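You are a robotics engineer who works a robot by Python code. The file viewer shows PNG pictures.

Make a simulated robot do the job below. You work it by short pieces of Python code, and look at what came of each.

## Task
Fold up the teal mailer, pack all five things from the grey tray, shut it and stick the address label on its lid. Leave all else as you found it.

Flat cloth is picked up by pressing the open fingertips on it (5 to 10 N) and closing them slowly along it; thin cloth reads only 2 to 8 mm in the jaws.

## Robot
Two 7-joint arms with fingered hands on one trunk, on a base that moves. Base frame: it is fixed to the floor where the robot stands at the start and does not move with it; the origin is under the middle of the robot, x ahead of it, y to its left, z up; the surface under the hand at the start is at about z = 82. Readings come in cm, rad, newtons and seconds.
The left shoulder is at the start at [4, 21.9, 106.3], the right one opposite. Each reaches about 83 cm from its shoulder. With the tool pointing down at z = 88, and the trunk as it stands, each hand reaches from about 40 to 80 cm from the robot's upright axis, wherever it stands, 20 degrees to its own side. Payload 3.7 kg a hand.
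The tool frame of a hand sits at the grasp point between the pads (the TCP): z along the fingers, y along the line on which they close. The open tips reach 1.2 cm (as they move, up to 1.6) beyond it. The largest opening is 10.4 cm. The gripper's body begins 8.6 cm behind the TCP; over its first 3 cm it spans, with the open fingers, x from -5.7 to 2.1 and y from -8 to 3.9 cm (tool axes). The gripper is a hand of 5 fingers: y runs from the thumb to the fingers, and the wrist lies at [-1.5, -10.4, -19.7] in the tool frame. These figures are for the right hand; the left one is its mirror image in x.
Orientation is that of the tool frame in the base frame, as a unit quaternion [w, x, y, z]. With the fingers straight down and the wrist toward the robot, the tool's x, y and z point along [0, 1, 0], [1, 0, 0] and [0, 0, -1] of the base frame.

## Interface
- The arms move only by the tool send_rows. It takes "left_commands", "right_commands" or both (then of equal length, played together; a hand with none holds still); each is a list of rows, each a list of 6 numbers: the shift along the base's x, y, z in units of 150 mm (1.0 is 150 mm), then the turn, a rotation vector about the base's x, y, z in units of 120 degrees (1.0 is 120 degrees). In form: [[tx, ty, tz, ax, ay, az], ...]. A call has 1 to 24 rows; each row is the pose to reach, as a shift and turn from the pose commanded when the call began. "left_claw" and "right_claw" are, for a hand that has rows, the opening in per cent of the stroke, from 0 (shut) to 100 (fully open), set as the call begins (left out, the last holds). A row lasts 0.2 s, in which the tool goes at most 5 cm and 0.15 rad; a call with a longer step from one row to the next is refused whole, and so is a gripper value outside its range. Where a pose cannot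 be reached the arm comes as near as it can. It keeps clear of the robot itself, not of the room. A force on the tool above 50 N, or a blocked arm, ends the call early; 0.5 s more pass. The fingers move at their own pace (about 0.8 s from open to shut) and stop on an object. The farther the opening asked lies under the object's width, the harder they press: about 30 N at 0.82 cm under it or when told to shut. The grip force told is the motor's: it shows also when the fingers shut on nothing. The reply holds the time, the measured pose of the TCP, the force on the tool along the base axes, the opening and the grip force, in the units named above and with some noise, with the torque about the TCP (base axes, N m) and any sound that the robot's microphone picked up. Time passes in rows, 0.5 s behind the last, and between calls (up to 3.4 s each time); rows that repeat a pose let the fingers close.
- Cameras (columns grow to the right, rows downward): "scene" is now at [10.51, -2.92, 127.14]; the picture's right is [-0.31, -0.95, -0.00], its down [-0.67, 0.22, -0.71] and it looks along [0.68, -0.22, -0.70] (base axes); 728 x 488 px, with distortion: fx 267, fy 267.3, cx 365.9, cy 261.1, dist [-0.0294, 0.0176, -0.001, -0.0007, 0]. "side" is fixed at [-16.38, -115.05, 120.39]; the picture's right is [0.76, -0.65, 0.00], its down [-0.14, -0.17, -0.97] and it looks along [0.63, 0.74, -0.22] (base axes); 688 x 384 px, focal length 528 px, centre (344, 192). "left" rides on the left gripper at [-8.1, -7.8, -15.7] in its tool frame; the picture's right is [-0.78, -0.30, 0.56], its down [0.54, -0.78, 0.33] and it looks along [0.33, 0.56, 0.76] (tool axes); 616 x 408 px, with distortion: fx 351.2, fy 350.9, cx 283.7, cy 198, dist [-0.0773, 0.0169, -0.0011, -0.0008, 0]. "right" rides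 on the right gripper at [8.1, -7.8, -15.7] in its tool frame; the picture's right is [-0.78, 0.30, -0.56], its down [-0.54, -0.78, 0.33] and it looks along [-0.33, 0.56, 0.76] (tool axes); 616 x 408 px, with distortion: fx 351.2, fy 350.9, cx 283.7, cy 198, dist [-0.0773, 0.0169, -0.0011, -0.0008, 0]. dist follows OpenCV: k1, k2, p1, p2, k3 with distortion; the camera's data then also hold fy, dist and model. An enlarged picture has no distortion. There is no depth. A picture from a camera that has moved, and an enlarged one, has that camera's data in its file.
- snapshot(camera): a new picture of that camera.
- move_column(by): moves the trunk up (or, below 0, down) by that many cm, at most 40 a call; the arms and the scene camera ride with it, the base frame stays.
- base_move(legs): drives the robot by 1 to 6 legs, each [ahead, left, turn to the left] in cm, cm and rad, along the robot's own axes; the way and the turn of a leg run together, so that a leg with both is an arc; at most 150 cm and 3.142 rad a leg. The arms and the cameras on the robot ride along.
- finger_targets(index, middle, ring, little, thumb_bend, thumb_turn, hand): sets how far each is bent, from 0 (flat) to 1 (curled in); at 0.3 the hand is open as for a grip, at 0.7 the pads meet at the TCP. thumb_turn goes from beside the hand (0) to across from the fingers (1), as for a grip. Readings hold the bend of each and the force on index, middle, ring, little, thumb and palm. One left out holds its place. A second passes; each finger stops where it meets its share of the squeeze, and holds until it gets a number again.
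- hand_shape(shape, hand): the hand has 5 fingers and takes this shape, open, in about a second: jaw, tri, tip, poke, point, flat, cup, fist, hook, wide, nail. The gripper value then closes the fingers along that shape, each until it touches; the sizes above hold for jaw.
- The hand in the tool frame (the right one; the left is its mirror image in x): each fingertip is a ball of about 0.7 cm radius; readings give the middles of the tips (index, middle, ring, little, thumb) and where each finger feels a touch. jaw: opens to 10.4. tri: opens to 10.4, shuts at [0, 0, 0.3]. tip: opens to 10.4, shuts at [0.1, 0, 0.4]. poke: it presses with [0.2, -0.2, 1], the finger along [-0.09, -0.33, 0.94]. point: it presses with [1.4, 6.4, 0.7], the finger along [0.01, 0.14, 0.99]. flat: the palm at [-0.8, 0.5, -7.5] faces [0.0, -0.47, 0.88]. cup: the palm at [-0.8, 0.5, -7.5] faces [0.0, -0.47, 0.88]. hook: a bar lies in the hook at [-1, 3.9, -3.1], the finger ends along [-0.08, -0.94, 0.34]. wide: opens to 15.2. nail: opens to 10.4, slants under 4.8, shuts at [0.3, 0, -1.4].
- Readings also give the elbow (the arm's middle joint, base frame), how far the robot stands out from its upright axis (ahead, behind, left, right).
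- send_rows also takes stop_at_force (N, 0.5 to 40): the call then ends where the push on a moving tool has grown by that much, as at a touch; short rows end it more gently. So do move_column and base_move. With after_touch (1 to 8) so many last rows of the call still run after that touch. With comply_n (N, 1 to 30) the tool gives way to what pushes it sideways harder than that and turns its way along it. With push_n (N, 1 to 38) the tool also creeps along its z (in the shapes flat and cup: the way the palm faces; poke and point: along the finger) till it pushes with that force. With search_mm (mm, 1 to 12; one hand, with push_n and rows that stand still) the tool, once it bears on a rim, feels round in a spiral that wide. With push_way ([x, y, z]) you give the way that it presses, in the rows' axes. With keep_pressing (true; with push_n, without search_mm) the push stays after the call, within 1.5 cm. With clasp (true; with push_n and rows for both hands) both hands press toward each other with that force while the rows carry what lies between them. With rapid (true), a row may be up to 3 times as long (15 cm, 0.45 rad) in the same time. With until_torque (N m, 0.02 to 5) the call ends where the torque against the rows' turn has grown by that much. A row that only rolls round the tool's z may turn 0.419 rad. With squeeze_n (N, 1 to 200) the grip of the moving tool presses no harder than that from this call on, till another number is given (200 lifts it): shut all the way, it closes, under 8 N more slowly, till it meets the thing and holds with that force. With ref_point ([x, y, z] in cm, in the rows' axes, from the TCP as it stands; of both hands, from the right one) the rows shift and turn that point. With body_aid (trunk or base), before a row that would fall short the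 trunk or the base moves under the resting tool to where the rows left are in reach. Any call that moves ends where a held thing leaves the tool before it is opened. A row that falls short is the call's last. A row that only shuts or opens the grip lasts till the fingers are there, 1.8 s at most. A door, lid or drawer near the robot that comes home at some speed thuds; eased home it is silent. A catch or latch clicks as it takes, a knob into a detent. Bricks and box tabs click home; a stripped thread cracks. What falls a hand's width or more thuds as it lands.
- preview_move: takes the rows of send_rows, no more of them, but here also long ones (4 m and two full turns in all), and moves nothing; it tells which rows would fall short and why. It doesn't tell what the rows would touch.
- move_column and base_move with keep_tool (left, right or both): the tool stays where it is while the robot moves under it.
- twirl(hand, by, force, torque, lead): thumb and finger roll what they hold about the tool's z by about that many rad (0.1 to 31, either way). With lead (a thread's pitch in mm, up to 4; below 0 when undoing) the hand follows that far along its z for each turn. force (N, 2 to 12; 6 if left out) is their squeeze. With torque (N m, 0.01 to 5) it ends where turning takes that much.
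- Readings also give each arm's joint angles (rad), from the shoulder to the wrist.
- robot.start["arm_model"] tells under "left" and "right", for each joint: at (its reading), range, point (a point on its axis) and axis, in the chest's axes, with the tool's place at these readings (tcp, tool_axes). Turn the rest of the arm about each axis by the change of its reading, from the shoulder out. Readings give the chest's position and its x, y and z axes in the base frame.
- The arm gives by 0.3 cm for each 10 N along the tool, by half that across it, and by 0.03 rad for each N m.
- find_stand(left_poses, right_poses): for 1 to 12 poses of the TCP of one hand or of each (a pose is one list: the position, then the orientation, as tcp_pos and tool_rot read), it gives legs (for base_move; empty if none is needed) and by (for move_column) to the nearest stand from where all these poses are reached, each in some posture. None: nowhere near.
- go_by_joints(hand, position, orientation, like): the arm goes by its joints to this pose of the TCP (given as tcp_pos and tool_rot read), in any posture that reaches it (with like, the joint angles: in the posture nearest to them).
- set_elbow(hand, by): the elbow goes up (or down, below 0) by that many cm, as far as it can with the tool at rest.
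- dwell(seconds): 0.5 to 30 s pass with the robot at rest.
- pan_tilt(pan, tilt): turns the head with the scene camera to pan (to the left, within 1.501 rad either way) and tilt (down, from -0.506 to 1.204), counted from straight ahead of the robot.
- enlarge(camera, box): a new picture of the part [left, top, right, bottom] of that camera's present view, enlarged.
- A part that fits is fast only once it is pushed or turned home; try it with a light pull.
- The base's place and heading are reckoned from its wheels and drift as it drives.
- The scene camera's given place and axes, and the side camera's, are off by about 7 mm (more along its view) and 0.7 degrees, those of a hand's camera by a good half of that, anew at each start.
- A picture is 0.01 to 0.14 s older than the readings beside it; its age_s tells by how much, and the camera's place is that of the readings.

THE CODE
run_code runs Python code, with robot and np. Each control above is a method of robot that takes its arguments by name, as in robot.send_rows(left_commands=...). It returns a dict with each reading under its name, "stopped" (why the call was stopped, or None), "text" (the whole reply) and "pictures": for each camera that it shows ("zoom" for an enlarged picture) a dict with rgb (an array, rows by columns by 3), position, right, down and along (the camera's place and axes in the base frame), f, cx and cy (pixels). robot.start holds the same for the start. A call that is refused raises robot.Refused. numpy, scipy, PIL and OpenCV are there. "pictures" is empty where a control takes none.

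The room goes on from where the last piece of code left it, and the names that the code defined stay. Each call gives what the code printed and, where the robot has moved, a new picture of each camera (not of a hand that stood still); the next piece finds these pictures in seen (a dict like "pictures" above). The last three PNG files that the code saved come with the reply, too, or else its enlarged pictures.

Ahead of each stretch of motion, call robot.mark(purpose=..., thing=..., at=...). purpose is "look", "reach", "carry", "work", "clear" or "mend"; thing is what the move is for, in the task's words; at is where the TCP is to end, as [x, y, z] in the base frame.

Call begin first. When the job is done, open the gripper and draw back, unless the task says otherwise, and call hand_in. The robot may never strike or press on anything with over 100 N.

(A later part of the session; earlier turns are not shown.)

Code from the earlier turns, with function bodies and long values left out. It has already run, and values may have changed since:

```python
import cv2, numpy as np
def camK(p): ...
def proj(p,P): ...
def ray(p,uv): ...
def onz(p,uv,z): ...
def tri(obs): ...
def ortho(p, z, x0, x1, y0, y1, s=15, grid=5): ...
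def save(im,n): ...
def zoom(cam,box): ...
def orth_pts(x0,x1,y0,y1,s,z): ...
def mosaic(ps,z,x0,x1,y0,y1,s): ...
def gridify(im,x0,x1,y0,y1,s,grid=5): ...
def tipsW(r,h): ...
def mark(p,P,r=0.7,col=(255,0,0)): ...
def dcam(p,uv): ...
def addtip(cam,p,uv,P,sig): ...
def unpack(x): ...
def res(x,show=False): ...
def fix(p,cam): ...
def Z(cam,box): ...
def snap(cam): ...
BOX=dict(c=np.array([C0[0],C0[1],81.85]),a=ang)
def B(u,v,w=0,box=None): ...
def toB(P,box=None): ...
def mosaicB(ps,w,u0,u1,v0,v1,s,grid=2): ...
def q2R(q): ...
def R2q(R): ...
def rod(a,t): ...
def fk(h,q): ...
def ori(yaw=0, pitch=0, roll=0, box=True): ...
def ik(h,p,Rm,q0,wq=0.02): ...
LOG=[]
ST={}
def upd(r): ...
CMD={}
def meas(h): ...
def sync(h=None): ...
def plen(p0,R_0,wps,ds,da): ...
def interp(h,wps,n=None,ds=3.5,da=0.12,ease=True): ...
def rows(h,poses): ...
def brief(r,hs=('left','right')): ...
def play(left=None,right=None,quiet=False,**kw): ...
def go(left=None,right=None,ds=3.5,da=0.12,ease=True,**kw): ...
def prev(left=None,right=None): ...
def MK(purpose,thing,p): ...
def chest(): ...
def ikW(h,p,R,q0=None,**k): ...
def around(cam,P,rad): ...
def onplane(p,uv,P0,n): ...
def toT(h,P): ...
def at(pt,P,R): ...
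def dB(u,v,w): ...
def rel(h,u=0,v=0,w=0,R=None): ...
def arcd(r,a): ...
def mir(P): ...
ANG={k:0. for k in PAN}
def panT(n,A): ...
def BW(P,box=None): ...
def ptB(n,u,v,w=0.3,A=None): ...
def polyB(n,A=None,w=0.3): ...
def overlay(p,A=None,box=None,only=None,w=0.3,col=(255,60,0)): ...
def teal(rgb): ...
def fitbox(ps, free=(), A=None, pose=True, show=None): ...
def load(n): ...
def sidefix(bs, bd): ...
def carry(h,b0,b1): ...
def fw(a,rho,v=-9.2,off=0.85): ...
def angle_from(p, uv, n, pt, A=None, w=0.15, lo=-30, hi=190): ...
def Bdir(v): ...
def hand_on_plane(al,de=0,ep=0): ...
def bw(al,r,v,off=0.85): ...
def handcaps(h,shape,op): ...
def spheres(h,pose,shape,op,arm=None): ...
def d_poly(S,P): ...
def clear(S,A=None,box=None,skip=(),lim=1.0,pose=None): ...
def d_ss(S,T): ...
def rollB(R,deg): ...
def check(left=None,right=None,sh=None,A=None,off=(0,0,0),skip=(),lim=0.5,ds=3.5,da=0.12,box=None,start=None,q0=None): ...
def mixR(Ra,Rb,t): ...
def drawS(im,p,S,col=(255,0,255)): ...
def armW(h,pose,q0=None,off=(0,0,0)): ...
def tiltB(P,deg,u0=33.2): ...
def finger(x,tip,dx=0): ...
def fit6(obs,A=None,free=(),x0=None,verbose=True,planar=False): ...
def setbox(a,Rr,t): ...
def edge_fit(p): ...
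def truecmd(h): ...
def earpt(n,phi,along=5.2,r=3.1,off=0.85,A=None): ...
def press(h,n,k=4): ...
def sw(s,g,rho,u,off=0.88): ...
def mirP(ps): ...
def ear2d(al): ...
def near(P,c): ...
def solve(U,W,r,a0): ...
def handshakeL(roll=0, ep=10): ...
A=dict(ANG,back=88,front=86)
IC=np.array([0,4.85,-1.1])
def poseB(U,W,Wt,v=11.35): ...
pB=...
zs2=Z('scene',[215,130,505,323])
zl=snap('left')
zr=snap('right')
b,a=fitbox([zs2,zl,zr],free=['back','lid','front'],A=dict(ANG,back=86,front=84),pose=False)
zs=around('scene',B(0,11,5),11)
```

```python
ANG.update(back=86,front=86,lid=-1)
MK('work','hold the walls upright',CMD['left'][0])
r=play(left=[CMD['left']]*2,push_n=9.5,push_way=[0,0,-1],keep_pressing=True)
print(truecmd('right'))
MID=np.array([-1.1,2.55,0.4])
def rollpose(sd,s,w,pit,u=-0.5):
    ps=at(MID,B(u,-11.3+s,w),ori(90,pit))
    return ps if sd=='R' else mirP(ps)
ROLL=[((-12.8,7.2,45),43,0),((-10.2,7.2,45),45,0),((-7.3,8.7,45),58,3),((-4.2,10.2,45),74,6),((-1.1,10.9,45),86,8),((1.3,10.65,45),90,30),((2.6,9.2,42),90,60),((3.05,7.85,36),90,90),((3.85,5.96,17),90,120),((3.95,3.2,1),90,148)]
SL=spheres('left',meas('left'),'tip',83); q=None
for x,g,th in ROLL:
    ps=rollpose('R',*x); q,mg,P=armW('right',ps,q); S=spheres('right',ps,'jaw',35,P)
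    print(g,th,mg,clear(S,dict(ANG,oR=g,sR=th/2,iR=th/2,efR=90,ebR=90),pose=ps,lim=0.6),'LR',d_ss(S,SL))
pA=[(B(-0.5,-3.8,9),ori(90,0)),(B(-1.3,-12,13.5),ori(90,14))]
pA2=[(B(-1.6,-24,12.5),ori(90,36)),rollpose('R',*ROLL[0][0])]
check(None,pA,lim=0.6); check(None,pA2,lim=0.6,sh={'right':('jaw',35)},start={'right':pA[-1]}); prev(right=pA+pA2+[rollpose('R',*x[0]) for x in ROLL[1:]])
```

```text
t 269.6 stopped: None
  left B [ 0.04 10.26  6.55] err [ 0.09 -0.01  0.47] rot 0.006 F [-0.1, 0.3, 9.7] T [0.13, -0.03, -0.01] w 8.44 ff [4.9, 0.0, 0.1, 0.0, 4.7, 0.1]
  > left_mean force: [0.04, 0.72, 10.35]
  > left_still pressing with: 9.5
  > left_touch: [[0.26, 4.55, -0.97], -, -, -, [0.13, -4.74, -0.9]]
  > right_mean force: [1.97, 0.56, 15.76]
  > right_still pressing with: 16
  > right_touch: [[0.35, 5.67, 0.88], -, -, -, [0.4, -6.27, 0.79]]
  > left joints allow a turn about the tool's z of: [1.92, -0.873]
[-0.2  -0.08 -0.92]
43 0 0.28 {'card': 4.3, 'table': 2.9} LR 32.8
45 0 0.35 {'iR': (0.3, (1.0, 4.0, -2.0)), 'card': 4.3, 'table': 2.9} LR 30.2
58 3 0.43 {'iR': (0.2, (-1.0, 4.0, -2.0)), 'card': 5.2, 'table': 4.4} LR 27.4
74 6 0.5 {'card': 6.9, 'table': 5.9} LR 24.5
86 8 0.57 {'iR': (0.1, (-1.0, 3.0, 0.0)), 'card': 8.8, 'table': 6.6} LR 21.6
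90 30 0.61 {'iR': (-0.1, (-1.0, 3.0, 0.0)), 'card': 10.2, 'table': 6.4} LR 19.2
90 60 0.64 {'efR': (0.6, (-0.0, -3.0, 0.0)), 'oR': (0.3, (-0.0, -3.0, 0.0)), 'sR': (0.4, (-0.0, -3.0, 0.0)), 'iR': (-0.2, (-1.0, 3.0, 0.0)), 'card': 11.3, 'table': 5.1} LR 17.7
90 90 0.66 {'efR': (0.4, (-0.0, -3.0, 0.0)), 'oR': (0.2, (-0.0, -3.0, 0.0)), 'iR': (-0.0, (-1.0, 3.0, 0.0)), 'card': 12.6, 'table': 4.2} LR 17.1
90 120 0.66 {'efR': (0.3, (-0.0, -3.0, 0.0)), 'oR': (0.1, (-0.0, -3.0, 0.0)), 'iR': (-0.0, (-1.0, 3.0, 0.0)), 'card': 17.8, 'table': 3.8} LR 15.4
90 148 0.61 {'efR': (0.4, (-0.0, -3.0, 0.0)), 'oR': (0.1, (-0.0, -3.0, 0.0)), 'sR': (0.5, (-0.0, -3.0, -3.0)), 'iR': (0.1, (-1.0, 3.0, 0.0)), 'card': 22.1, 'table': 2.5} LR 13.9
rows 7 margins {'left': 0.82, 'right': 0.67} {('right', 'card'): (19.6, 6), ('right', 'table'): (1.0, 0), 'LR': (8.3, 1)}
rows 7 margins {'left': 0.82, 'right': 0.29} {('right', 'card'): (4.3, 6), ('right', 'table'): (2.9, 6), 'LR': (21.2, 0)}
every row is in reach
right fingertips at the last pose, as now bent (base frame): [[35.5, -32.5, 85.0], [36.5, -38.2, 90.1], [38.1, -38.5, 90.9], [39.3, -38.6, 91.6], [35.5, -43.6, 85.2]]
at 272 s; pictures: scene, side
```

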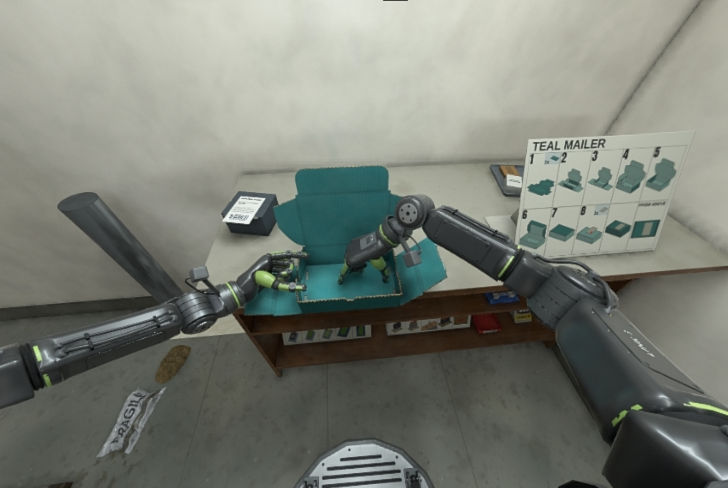

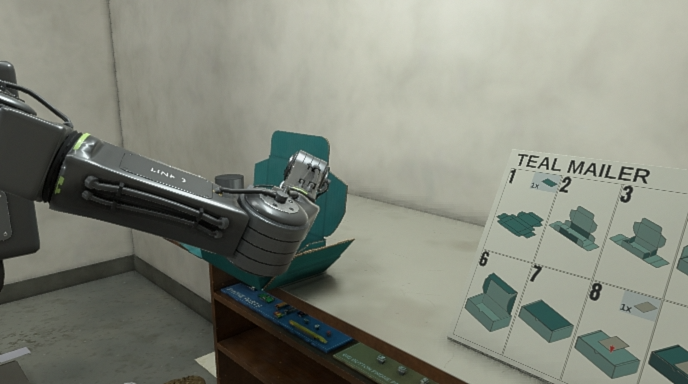

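```python
MK('reach','right side flap of the mailer',pA2[-1][0])
go(right=pA,quiet=True)
upd(robot.hand_shape(shape='jaw',hand='right')); sync('right')
go(right=pA2,right_claw=35,quiet=True)
print(ST['right_fingertips'],ST['left_ft_force'],toB(tipsW(ST,'left')[[0,4]]))
pB=[rollpose('R',*x[0]) for x in ROLL[1:6]]
MK('work','right side wall of the mailer',pB[-1][0])
go(right=pB,ds=1.4)
print(toB(tipsW(ST,'left')[[0,4]]),ST['left_ft_force'])
ANG.update(oR=88,sR=15,iR=15,efR=89,ebR=89)
zs=around('scene',B(0,-6,5),13); save(overlay(zs),'a.png'); save(around('left',B(0,-11,5),9)['rgb'],'b.png')
```

```text
[[0.59, 2.52, 0.42], [-1.09, 2.56, 0.41], [-2.72, 2.47, -0.03], [-4.27, 2.81, -1.18], [0.05, -2.59, 0.21]] [0.2, -0.2, 9.3] [[ 4.77  9.49  6.7 ]
 [-4.82  9.69  6.91]]
t 280.2 stopped: None
  right B [ -1.29 -12.01   9.17] err [0.31 0.07 0.04] rot 0.009 F [-0.6, -4.1, 1.1] T [0.06, -0.04, 0.02] w 3.64 ff [2.9, 0.8, 0.0, 0.1, 0.1, 0.1]
  > left_still pressing with: 9.5
  > left_touch: [[0.15, 4.65, -0.98], -, -, -, [0.03, -4.91, -0.93]]
  > right_touch: [[1.01, 2.39, 1.13], [-0.72, 2.34, 1.25], -, -, -]
  > right joints allow a turn about the tool's z of: [1.047, -1.745]
[[ 4.78  9.48  6.7 ]
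 [-4.82  9.68  6.91]] [-0.1, 1.2, 9.8]
at 280 s; pictures: scene, right, side, a.png, b.png
```

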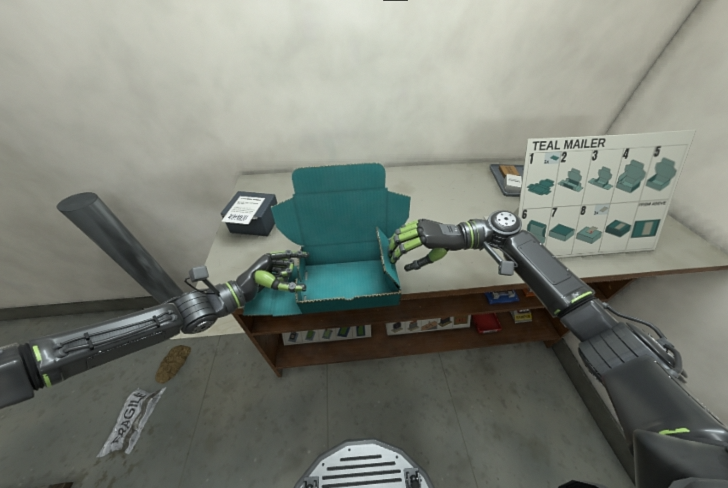

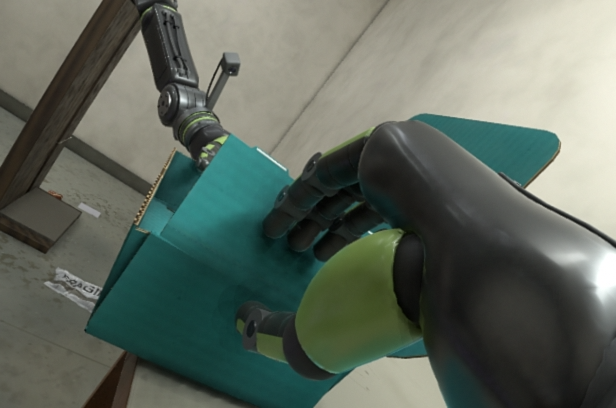

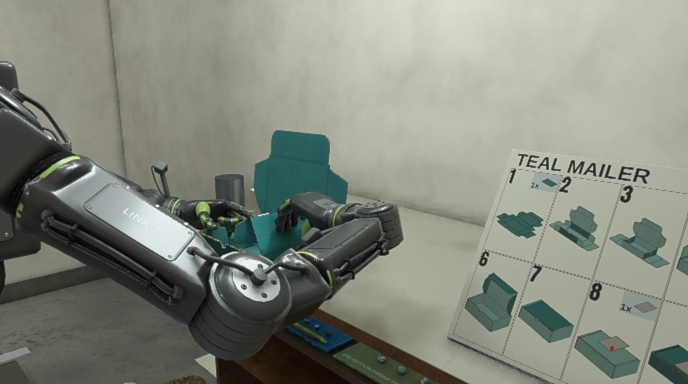

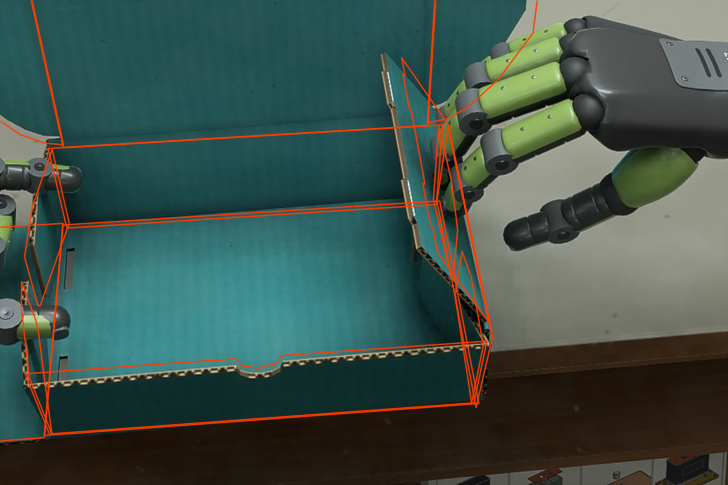

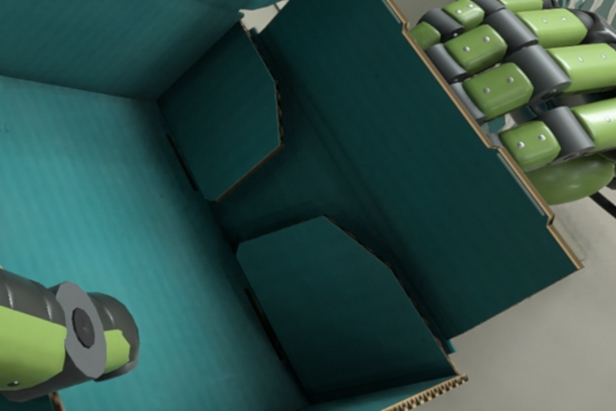

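```python
pB=[rollpose('R',*x[0]) for x in ROLL[6:9]]
MK('work','right side wall of the mailer',pB[-1][0])
go(right=pB,ds=0.8,da=0.07)
print(toB(tipsW(ST,'left')[[0,4]]),ST['left_ft_force'],toB(tipsW(ST,'right')))
ANG.update(oR=90,sR=60,iR=60)
zs=around('scene',B(0,-6,5),13); save(overlay(zs),'a.png'); save(around('left',B(0,-11,5),9)['rgb'],'b.png')
```

```text
t 282.9 stopped: None
  right B [-1.47 -9.69  6.79] err [0.13 0.31 1.19] rot 0.023 F [-1.3, -3.8, 22.0] T [0.4, -0.17, -0.03] w 3.71 ff [0.0, 19.7, 0.0, 0.1, 0.1, 0.1]
  > left_still pressing with: 9.5
  > left_touch: [[0.24, 4.67, -1.1], -, -, -, [0.09, -4.92, -0.91]]
  > right_touch: [-, [-0.83, 1.92, 0.93], -, -, -]
  > right joints allow a turn about the tool's z of: [3.491, -2.094]
[[ 4.84  9.56  6.78]
 [-4.84  9.72  6.97]] [1.2, 0.8, 8.4] [[ -2.14  -7.11   7.26]
 [ -0.33  -7.56   7.35]
 [  1.23  -7.35   7.62]
 [  2.76  -7.37   8.84]
 [ -1.5  -12.09   5.79]]
at 283 s; pictures: scene, right, side, a.png, b.png
```

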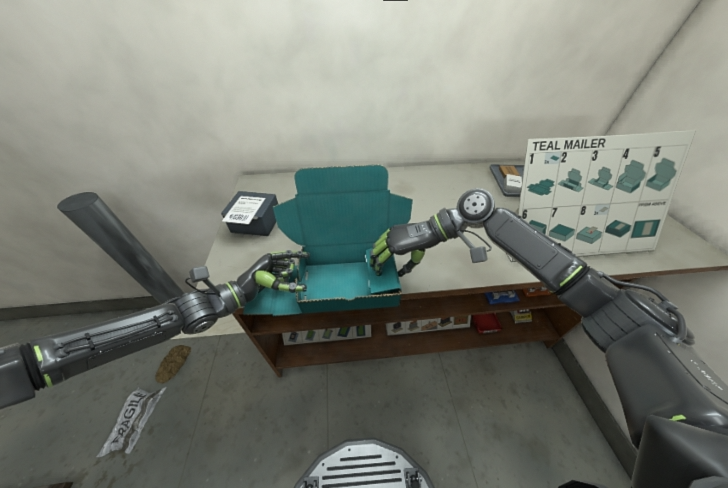

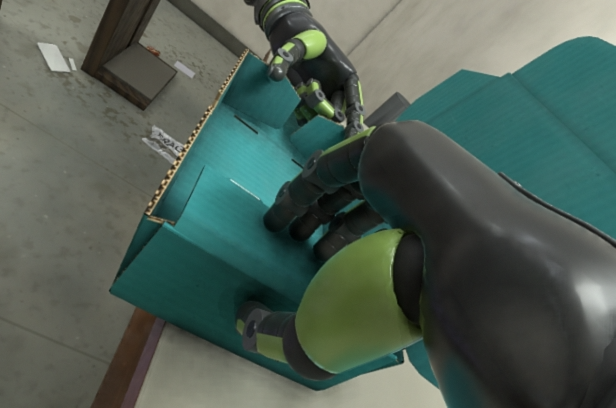

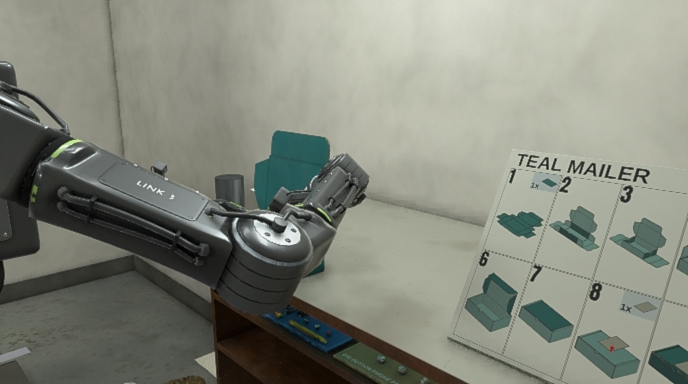

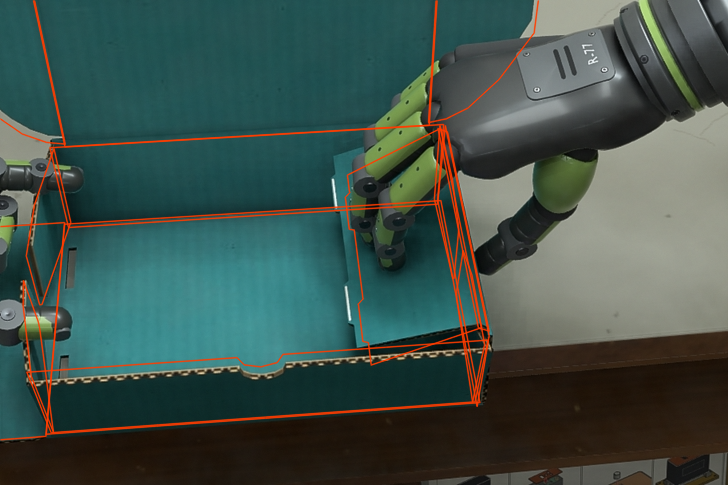

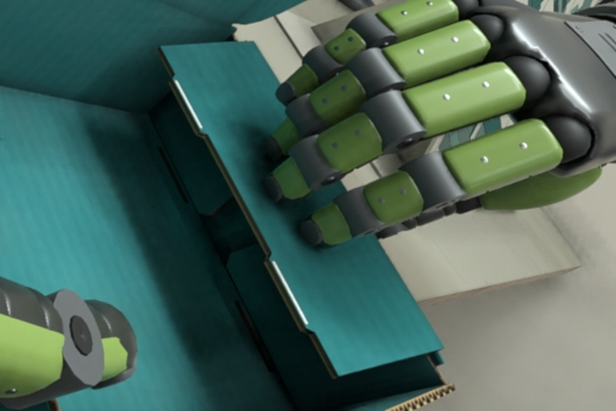

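```python
save(Z('right',[95,150,245,310])['rgb'],'a.png'); save(around('left',B(-5,-10.5,5.5),3.5)['rgb'],'b.png'); save(around('scene',B(-5,-10.5,5.5),3)['rgb'],'c.png')
MK('mend','right side wall of the mailer',CMD['right'][0]+[0,0,0.9])
r=play(right=[rel('right',0,0,0.5),rel('right',0,0,0.9)])
```

```text
t 284.3 stopped: None
  right B [-1.41 -9.8   6.33] err [ 0.19  0.2  -0.17] rot 0.007 F [0.1, 0.3, 1.9] T [0.04, -0.05, 0.01] w 3.69 ff [0.6, 3.1, 0.0, 0.1, 1.6, 0.1]
  > left_still pressing with: 9.5
  > left_touch: [[0.19, 4.68, -1.16], -, -, -, [0.23, -4.84, -0.96]]
  > right_touch: [[0.57, 1.93, 0.93], [-1.11, 2.4, 1.19], -, -, [-0.02, -2.13, 0.55]]
  > right joints allow a turn about the tool's z of: [3.491, -2.094]
at 284 s; pictures: scene, side, a.png, b.png, c.png
```

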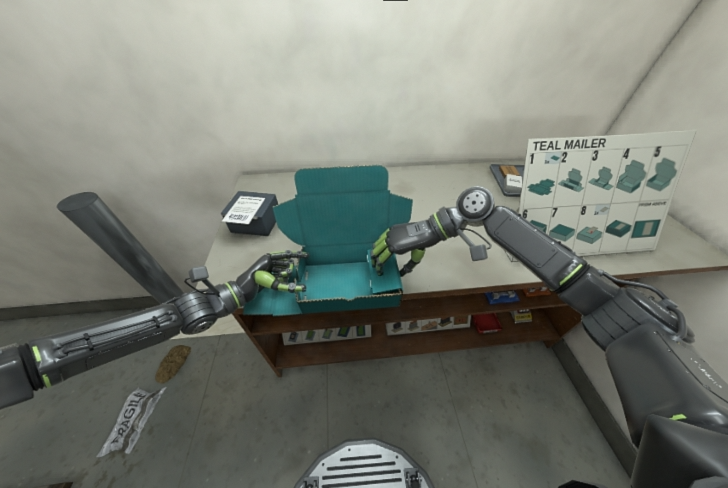

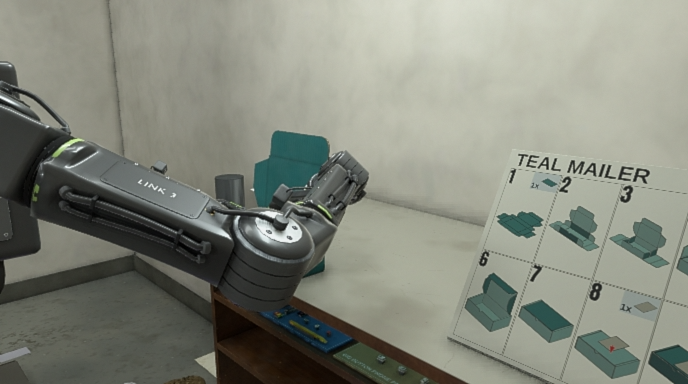

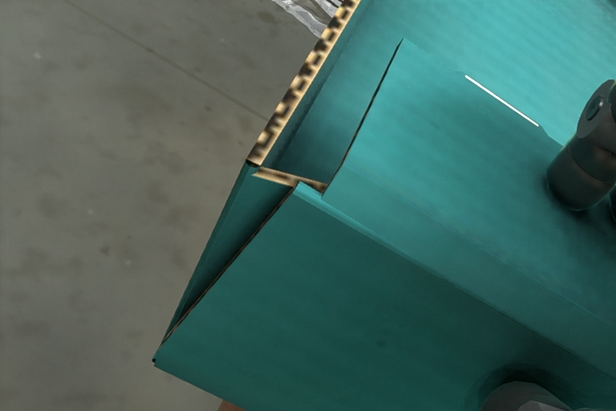

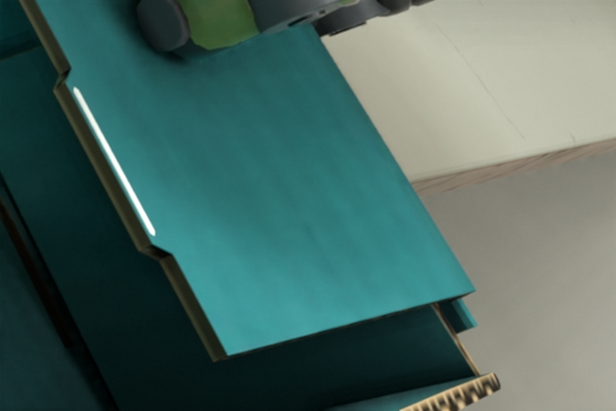

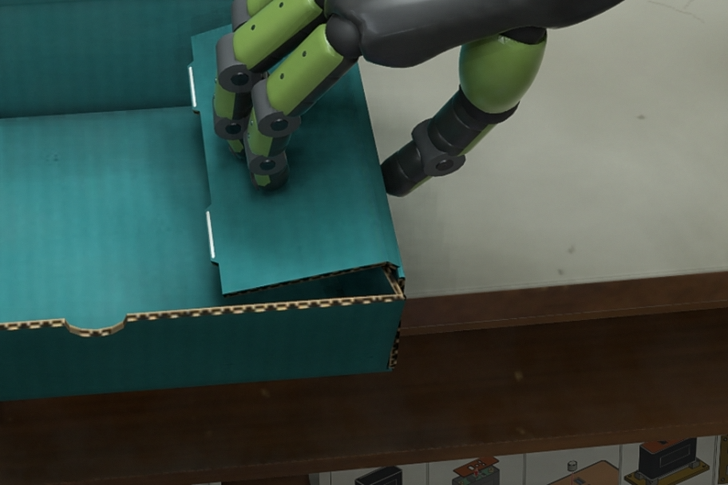

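```python
print(toB(tipsW(ST,'right')))
zl=around('left',B(0,-10,4),7); zs=around('scene',B(0,-8,4),8); zr=Z('right',[95,130,325,340])
save(zl['rgb'],'a.png'); save(zs['rgb'],'b.png'); save(zr['rgb'],'c.png')
```

```text
[[ -2.    -7.4    6.6 ]
 [ -0.34  -7.22   6.68]
 [  1.29  -7.43   7.08]
 [  2.84  -7.43   8.28]
 [ -1.36 -12.38   5.22]]
at 285 s; pictures: a.png, b.png, c.png
```

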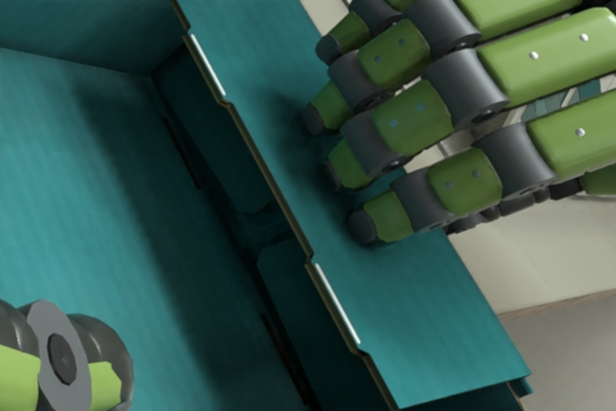

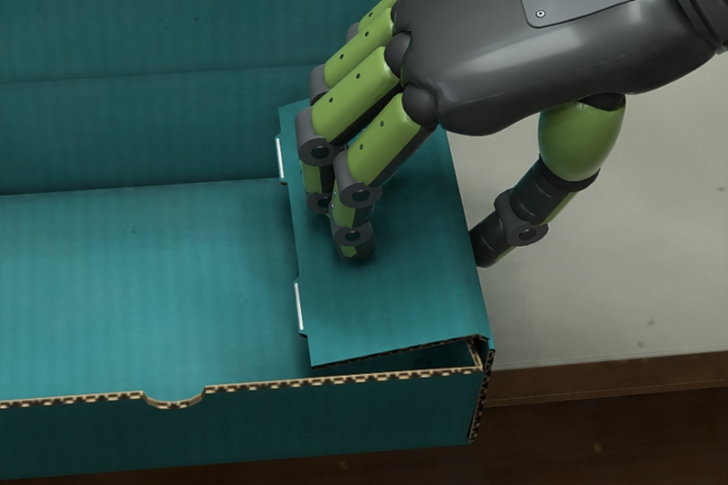

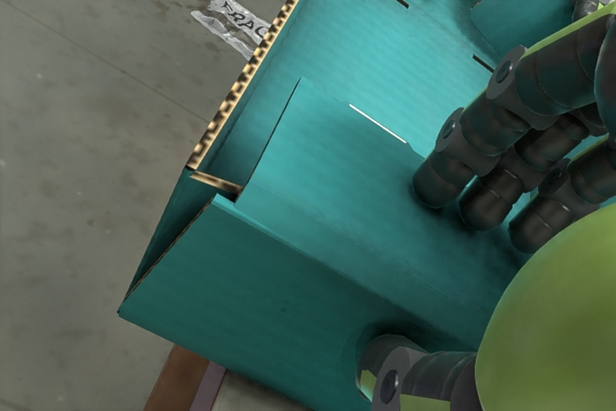

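```python
pB=[rollpose('R',4.0,5.9,16),rollpose('R',4.15,4.5,8),rollpose('R',4.05,3.2,1)]
MK('work','right side wall of the mailer',pB[-1][0])
r=go(right=pB,ds=0.5,da=0.05,stop_at_force=9)
print(toB(tipsW(ST,'left')[[0,4]]),ST['left_ft_force'],toB(tipsW(ST,'right')))
zl=around('left',B(0,-10,4),7); zs=around('scene',B(0,-8,4),8); zr=Z('right',[95,130,395,380])
save(zl['rgb'],'a.png'); save(zs['rgb'],'b.png'); save(zr['rgb'],'c.png')
```

```text
t 286.1 stopped: stopped in row 5 (right hand): the force on the tool changed by as much as was asked; the commanded pose now lies on the row's line, as far along as the tool got
  right B [-1.33 -9.7   5.83] err [0.27 0.1  2.27] rot 0.246 F [0.0, -3.1, 1.3] T [0.01, -0.01, -0.02] w 3.49 ff [0.1, 1.5, 0.0, 0.0, 2.0, 0.0]
  > left_still pressing with: 9.5
  > left_touch: [[0.23, 4.77, -1.06], -, -, -, [0.08, -4.9, -0.98]]
  > right_touch: [-, [-1.3, 2.09, 1.16], -, -, [-0.04, -2.04, 0.47]]
  > right joints allow a turn about the tool's z of: [3.491, -2.269]
  > stopped in row 5 (right hand): the force on the tool changed by as much as was asked; the commanded pose now lies on the row's line, as far along as the tool got
[[ 4.71  9.52  6.64]
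 [-4.82  9.76  6.84]] [-0.1, 0.2, 10.1] [[ -2.02  -7.18   6.06]
 [ -0.18  -7.36   6.01]
 [  1.36  -7.31   6.53]
 [  2.9   -7.27   7.75]
 [ -1.29 -12.23   4.9 ]]
at 286 s; pictures: scene, right, side, a.png, b.png, c.png
```

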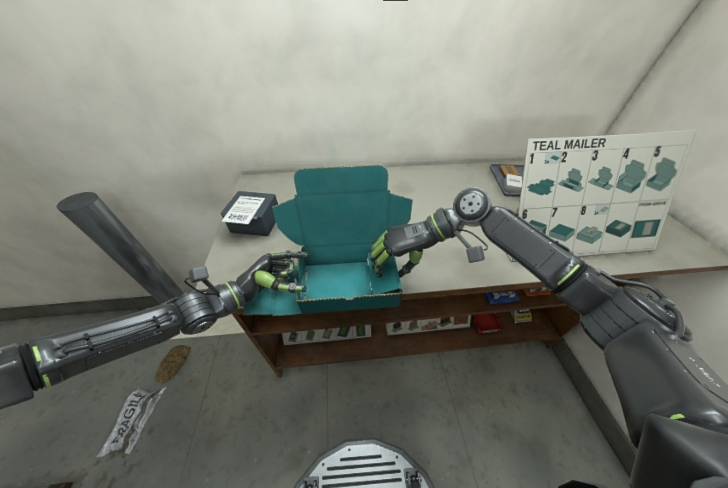

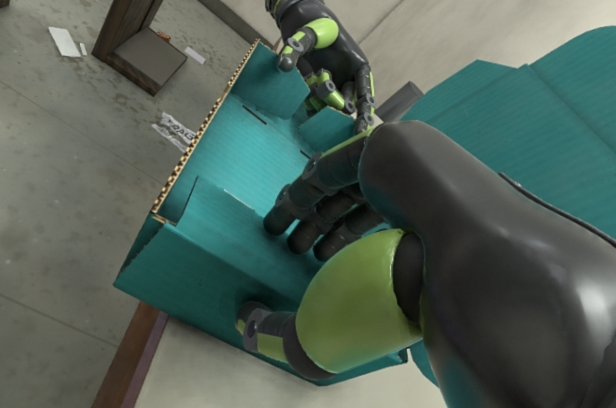

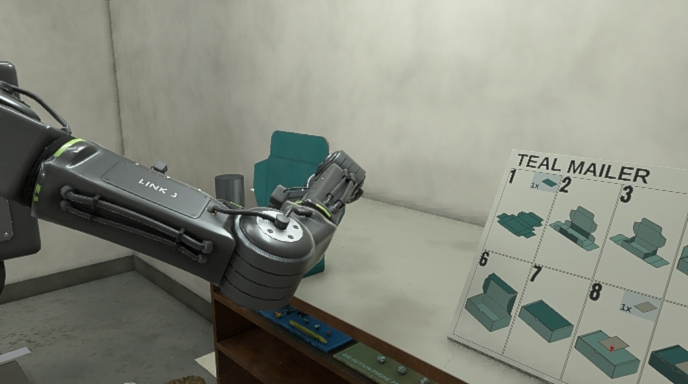

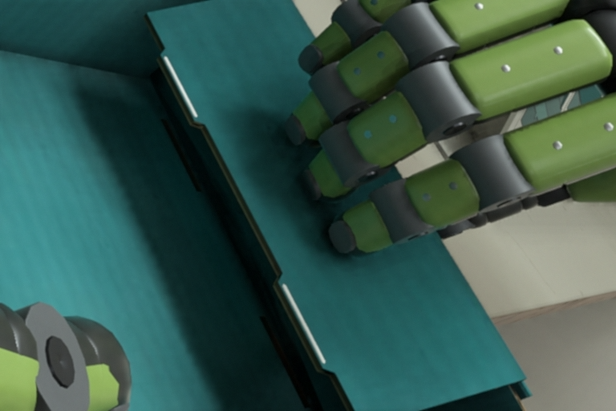

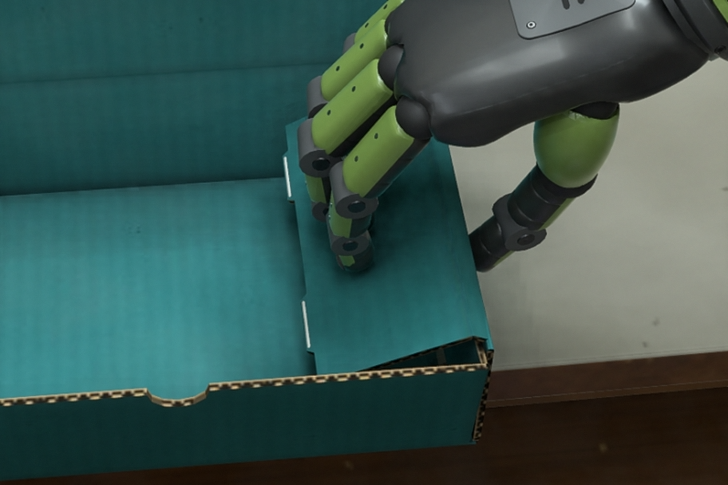

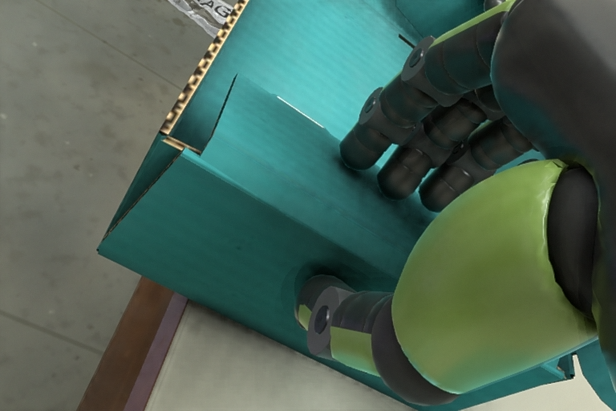

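```python
print(truecmd('right'))
pB=[rollpose('R',4.15,5.2,12),rollpose('R',4.15,4.3,7),rollpose('R',4.05,3.2,1)]
MK('work','right side wall of the mailer',pB[-1][0])
r=go(right=pB,ds=0.22,da=0.03,stop_at_force=16)
print(toB(tipsW(ST,'left')[[0,4]]),ST['left_ft_force'],toB(tipsW(ST,'right')))
zl=around('left',B(0,-10,4),7); zs=around('scene',B(0,-8,4),8); zr=Z('right',[95,130,395,380])
save(zl['rgb'],'a.png'); save(zs['rgb'],'b.png'); save(zr['rgb'],'c.png')
```

```text
[-0.02  0.12  0.08]
t 288.9 stopped: None
  right B [-1.57 -9.9   3.74] err [ 0.03 -0.1   0.18] rot 0.006 F [-0.3, 0.8, 1.9] T [0.06, 0.0, -0.02] w 3.7 ff [0.8, 1.3, 0.0, 0.0, 0.0, 0.0]
  > left_still pressing with: 9.5
  > left_touch: [[0.15, 4.69, -1.03], -, -, -, [0.02, -4.86, -0.99]]
  > right_touch: [[0.6, 2.03, 0.89], [-1.35, 2.13, 1.04], -, -, -]
  > right joints allow a turn about the tool's z of: [3.491, -2.269]
[[ 4.65  9.62  6.61]
 [-4.88  9.86  6.83]] [-0.9, 0.1, 9.6] [[ -2.24  -7.39   3.35]
 [ -0.45  -7.45   3.37]
 [  1.16  -7.44   3.79]
 [  2.71  -7.12   4.94]
 [ -1.51 -12.49   3.32]]
at 289 s; pictures: scene, right, side, a.png, b.png, c.png
```

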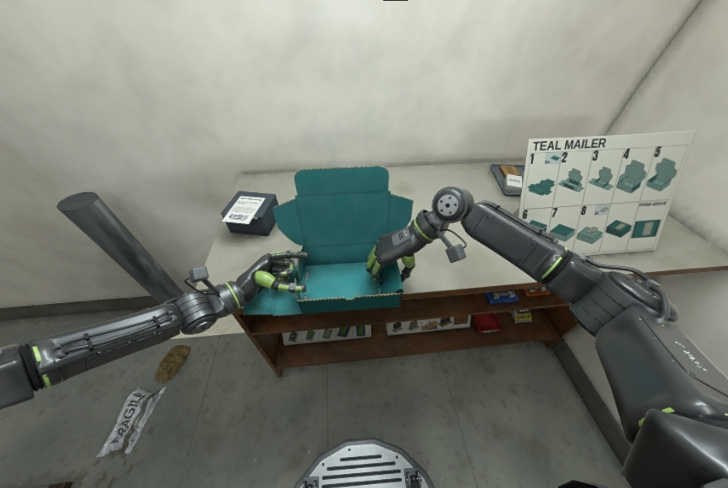

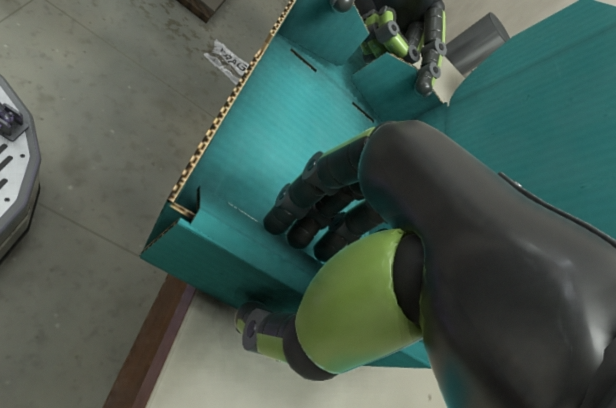

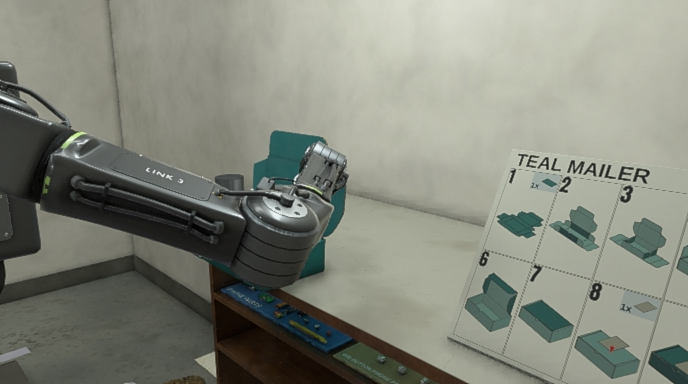

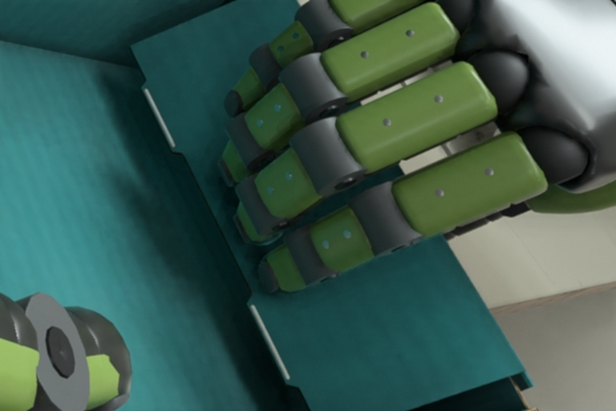

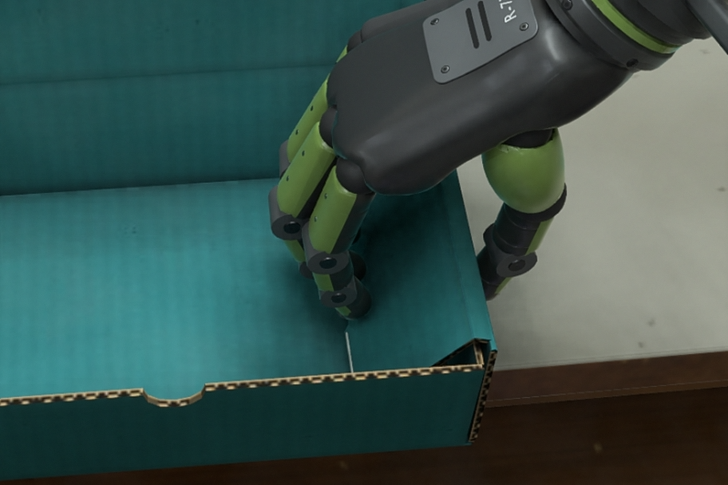

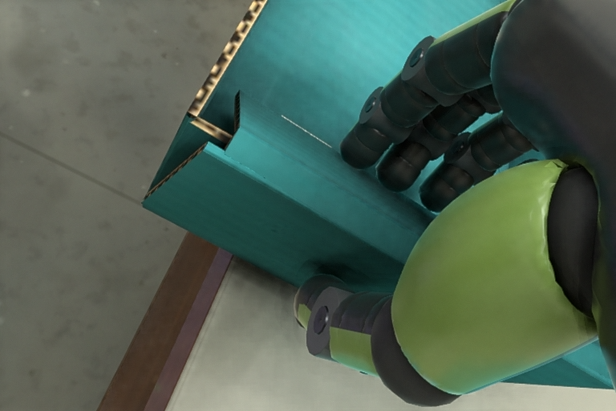

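```python
import inspect
print(ROLL)
print(BOX, ANG)
p=Z('scene',[215,130,505,323]); save(p['rgb'],'a.png')
save(snap('right')['rgb'],'b.png'); save(snap('left')['rgb'],'c.png')
```

```text
[((-12.8, 7.2, 45), 43, 0), ((-10.2, 7.2, 45), 45, 0), ((-7.3, 8.7, 45), 58, 3), ((-4.2, 10.2, 45), 74, 6), ((-1.1, 10.9, 45), 86, 8), ((1.3, 10.65, 45), 90, 30), ((2.6, 9.2, 42), 90, 60), ((3.05, 7.85, 36), 90, 90), ((3.85, 5.96, 17), 90, 120), ((3.95, 3.2, 1), 90, 148)]
{'c': array([ 37.12, -27.83,  81.85]), 'a': np.float64(0.005601289118844909)} {'base': 0.0, 'front': 86, 'back': 86, 'lid': -1, 'tuck': 0.0, 'efL': 80, 'ebL': 80, 'dL': 0.0, 'oL': 0.0, 'sL': 0.0, 'iL': 0.0, 'efR': 89, 'ebR': 89, 'dR': 0.0, 'oR': 90, 'sR': 60, 'iR': 60}
at 289 s; pictures: a.png, b.png, c.png
```

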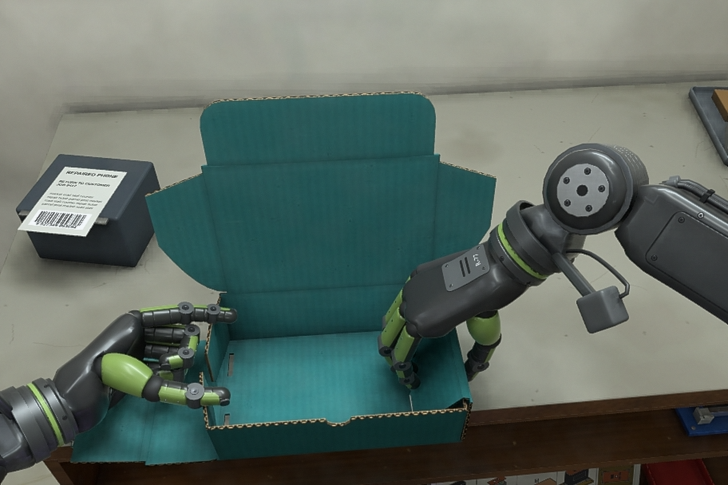

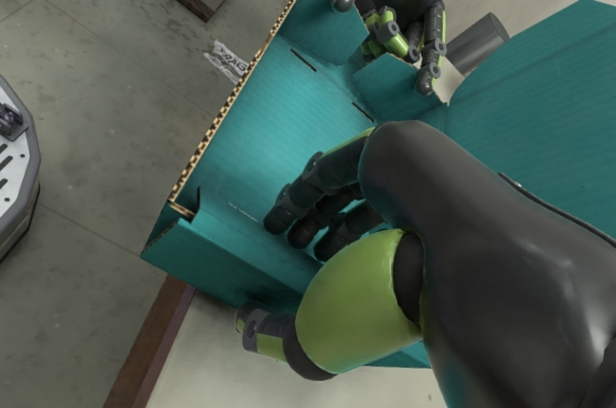

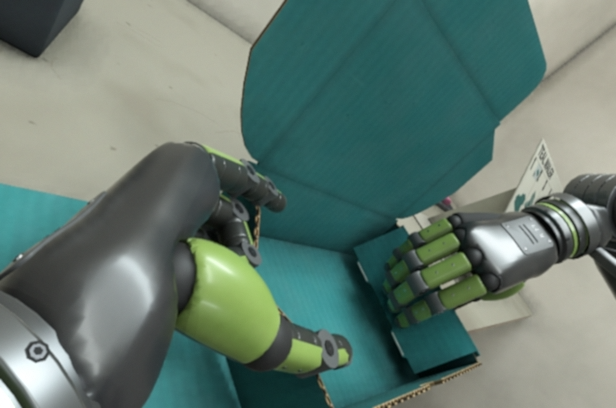

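```python
print(LOG[-1]['text'])
print(toB(CMD['right'][0]), toB(meas('right')[0]))
print([np.round(toB(t),2) for t in tipsW(ST,'right')])
p=around('left',B(0,-9,3),9); save(p['rgb'],'a.png')
p=around('right',B(-4,-9.5,3),8); save(p['rgb'],'b.png')
p=around('scene',B(-2,-9.5,3),9); save(p['rgb'],'c.png')
```

```text
time_s: 288.9
left_tcp_pos: [37.02, -17.56, 88.28]
left_tool_rot: [0.458, 0.543, 0.54, -0.451]
left_ft_force: [-0.9, 0.1, 9.6]
left_still pressing with: 9.5
left_torque: [0.11, -0.04, 0.04]
left_width: 8.46
left_gripper_force: 0.5
left_shape: tip
left_bend: [0.38, 0.94, 0.96, 0.97, 0.38, 0.96]
left_finger forces: [5.0, 0.1, 0.0, 0.0, 4.3, 0.1]
left_fingertips: [[-0.24, 4.69, 0.6], [0.91, -0.28, -4.81], [2.48, -0.67, -5.73], [3.63, -0.86, -6.3], [-0.52, -4.83, 0.34]]
left_touch: [[0.15, 4.69, -1.03], -, -, -, [0.02, -4.86, -0.99]]
left_joint angles: [0.991, 1.002, -1.595, 1.695, 0.829, 0.34, 1.763]
left_elbow: [6.96, 19.31, 104.12]
right_tcp_pos: [35.6, -37.74, 85.59]
right_tool_rot: [-0.002, -0.001, 1.0, 0.007]
right_ft_force: [-0.3, 0.8, 1.9]
right_torque: [0.06, 0.0, -0.02]
right_width: 3.7
right_gripper_force: 0.0
right_shape: jaw
right_bend: [0.56, 0.56, 0.56, 0.56, 0.55, 1.0]
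right_finger forces: [0.8, 1.3, 0.0, 0.0, 0.0, 0.0]
right_fingertips: [[0.67, 2.5, 0.43], [-1.12, 2.45, 0.4], [-2.72, 2.47, -0.03], [-4.27, 2.81, -1.18], [-0.07, -2.59, 0.38]]
right_touch: [[0.6, 2.03, 0.89], [-1.35, 2.13, 1.04], -, -, -]
right_joint angles: [1.077, 0.62, -1.101, 1.506, 1.655, -1.253, -0.867]
right_elbow: [14.28, -67.21, 102.18]
right joints allow a turn about the tool's z of: [3.491, -2.269]
trunk travel left (down, up): [-38.0, 9.2]
robot x, y, heading: [-12.78, -28.17, -0.011]
stands out: [55.6, 35.7, 54.3, 46.6]
chest position: [-12.89, -27.92, 114.28]
chest axes: [[1.0, -0.01, -0.0008], [0.01, 1.0, -0.0006], [0.0008, 0.0006, 1.0]]
head pan, tilt: [-0.068, 0.85]
[-1.6  -9.81  3.56] [-1.57 -9.9   3.74]
[array([-2.24, -7.39,  3.35]), array([-0.45, -7.45,  3.37]), array([ 1.16, -7.44,  3.79]), array([ 2.71, -7.12,  4.94]), array([ -1.51, -12.49,   3.32])]
at 289 s; pictures: a.png, b.png, c.png
```

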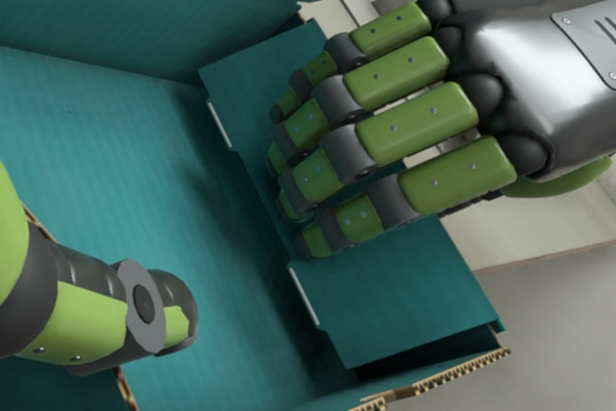

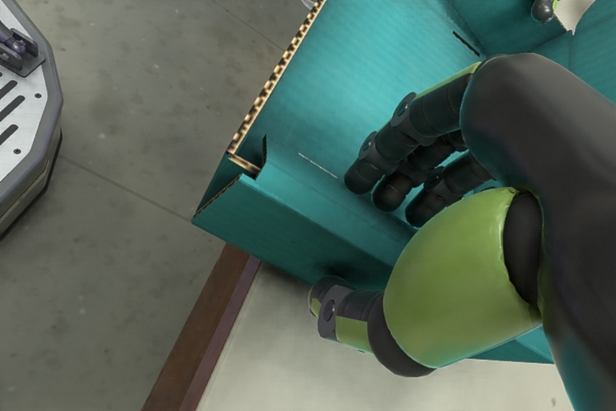

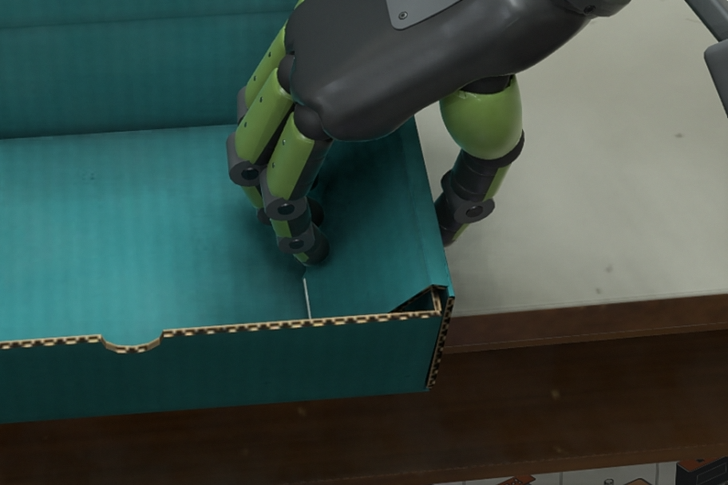

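```python
P=B(-1.6,-10.9,3.3); Rr=ori(90,0)
MK('work','right side wall of the mailer',P)
p0,R0_=CMD['right']
ps=[(p0+(P-p0)*t,Rr) for t in (0.3,0.6,0.85,1,1,1,1)]
r=play(right=ps,right_claw=0,squeeze_n=7)
print(r['text'])
print([np.round(toB(t),2) for t in tipsW(ST,'right')])
p=around('left',B(0,-9,3),9); save(p['rgb'],'a.png')
p=around('right',B(-4,-9.5,3),8); save(p['rgb'],'b.png')
p=around('scene',B(-2,-9.5,3),9); save(p['rgb'],'c.png')
```

```text
t 290.2 stopped: stopped in row 4 (right hand): the held thing left the tool; the commanded pose is now the measured one
  right B [ -1.77 -10.52   3.43] err [-0.17  0.38  0.13] rot 0.007 F [0.2, 1.6, -0.2] T [0.01, 0.01, -0.01] w 2.84 ff [1.7, 0.8, 0.1, 0.1, 1.5, 0.1]
  > left_still pressing with: 9.5
  > left_touch: [[0.2, 4.64, -0.98], -, -, -, [0.14, -4.92, -0.95]]
  > right_touch: [[0.61, 1.69, 0.59], [-1.09, 1.78, 0.69], -, -, [0.0, -1.1, 0.22]]
  > right joints allow a turn about the tool's z of: [3.491, -2.269]
  > stopped in row 4 (right hand): the held thing left the tool; the commanded pose is now the measured one
time_s: 290.2
left_tcp_pos: [37.03, -17.54, 88.27]
left_tool_rot: [0.458, 0.543, 0.541, -0.451]
left_ft_force: [-1.2, 1.5, 9.1]
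left_still pressing with: 9.5
left_torque: [0.13, 0.05, -0.01]
left_width: 8.46
left_gripper_force: 1.0
left_shape: tip
left_bend: [0.38, 0.94, 0.96, 0.97, 0.38, 0.96]
left_finger forces: [5.1, 0.0, 0.1, 0.1, 4.3, 0.0]
left_fingertips: [[-0.24, 4.69, 0.6], [0.91, -0.28, -4.81], [2.48, -0.67, -5.73], [3.63, -0.86, -6.3], [-0.52, -4.83, 0.34]]
left_touch: [[0.2, 4.64, -0.98], -, -, -, [0.14, -4.92, -0.95]]
left_joint angles: [0.991, 1.004, -1.595, 1.696, 0.829, 0.34, 1.763]
left_elbow: [6.96, 19.31, 104.12]
right_tcp_pos: [35.41, -38.36, 85.28]
right_tool_rot: [-0.003, -0.002, 1.0, -0.002]
right_ft_force: [0.2, 1.6, -0.2]
right_torque: [0.01, 0.01, -0.01]
right_width: 2.84
right_gripper_force: 7.3
right_shape: jaw
right_bend: [0.59, 0.58, 0.59, 0.62, 0.6, 1.0]
right_finger forces: [1.7, 0.8, 0.1, 0.1, 1.5, 0.1]
right_fingertips: [[0.7, 2.2, 0.36], [-1.06, 2.31, 0.43], [-2.82, 2.1, 0.01], [-4.24, 1.97, -1.19], [0.07, -1.9, 0.17]]
right_touch: [[0.61, 1.69, 0.59], [-1.09, 1.78, 0.69], -, -, [0.0, -1.1, 0.22]]
right_joint angles: [1.075, 0.628, -1.107, 1.51, 1.646, -1.262, -0.867]
right_elbow: [14.58, -67.6, 102.4]
right joints allow a turn about the tool's z of: [3.491, -2.269]
trunk travel left (down, up): [-38.0, 9.2]
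robot x, y, heading: [-12.78, -28.17, -0.011]
stands out: [55.6, 35.7, 54.3, 46.8]
chest position: [-12.88, -27.94, 114.29]
chest axes: [[0.9999, -0.01, -0.0011], [0.01, 1.0, -0.0007], [0.0011, 0.0007, 1.0]]
head pan, tilt: [-0.068, 0.85]
stopped in row 4 (right hand): the held thing left the tool; the commanded pose is now the measured one
[array([-2.47, -8.32,  3.07]), array([-0.71, -8.22,  2.98]), array([ 1.06, -8.43,  3.39]), array([ 2.48, -8.55,  4.59]), array([ -1.84, -12.42,   3.27])]
at 291 s; pictures: scene, right, side, a.png, b.png, c.png
```

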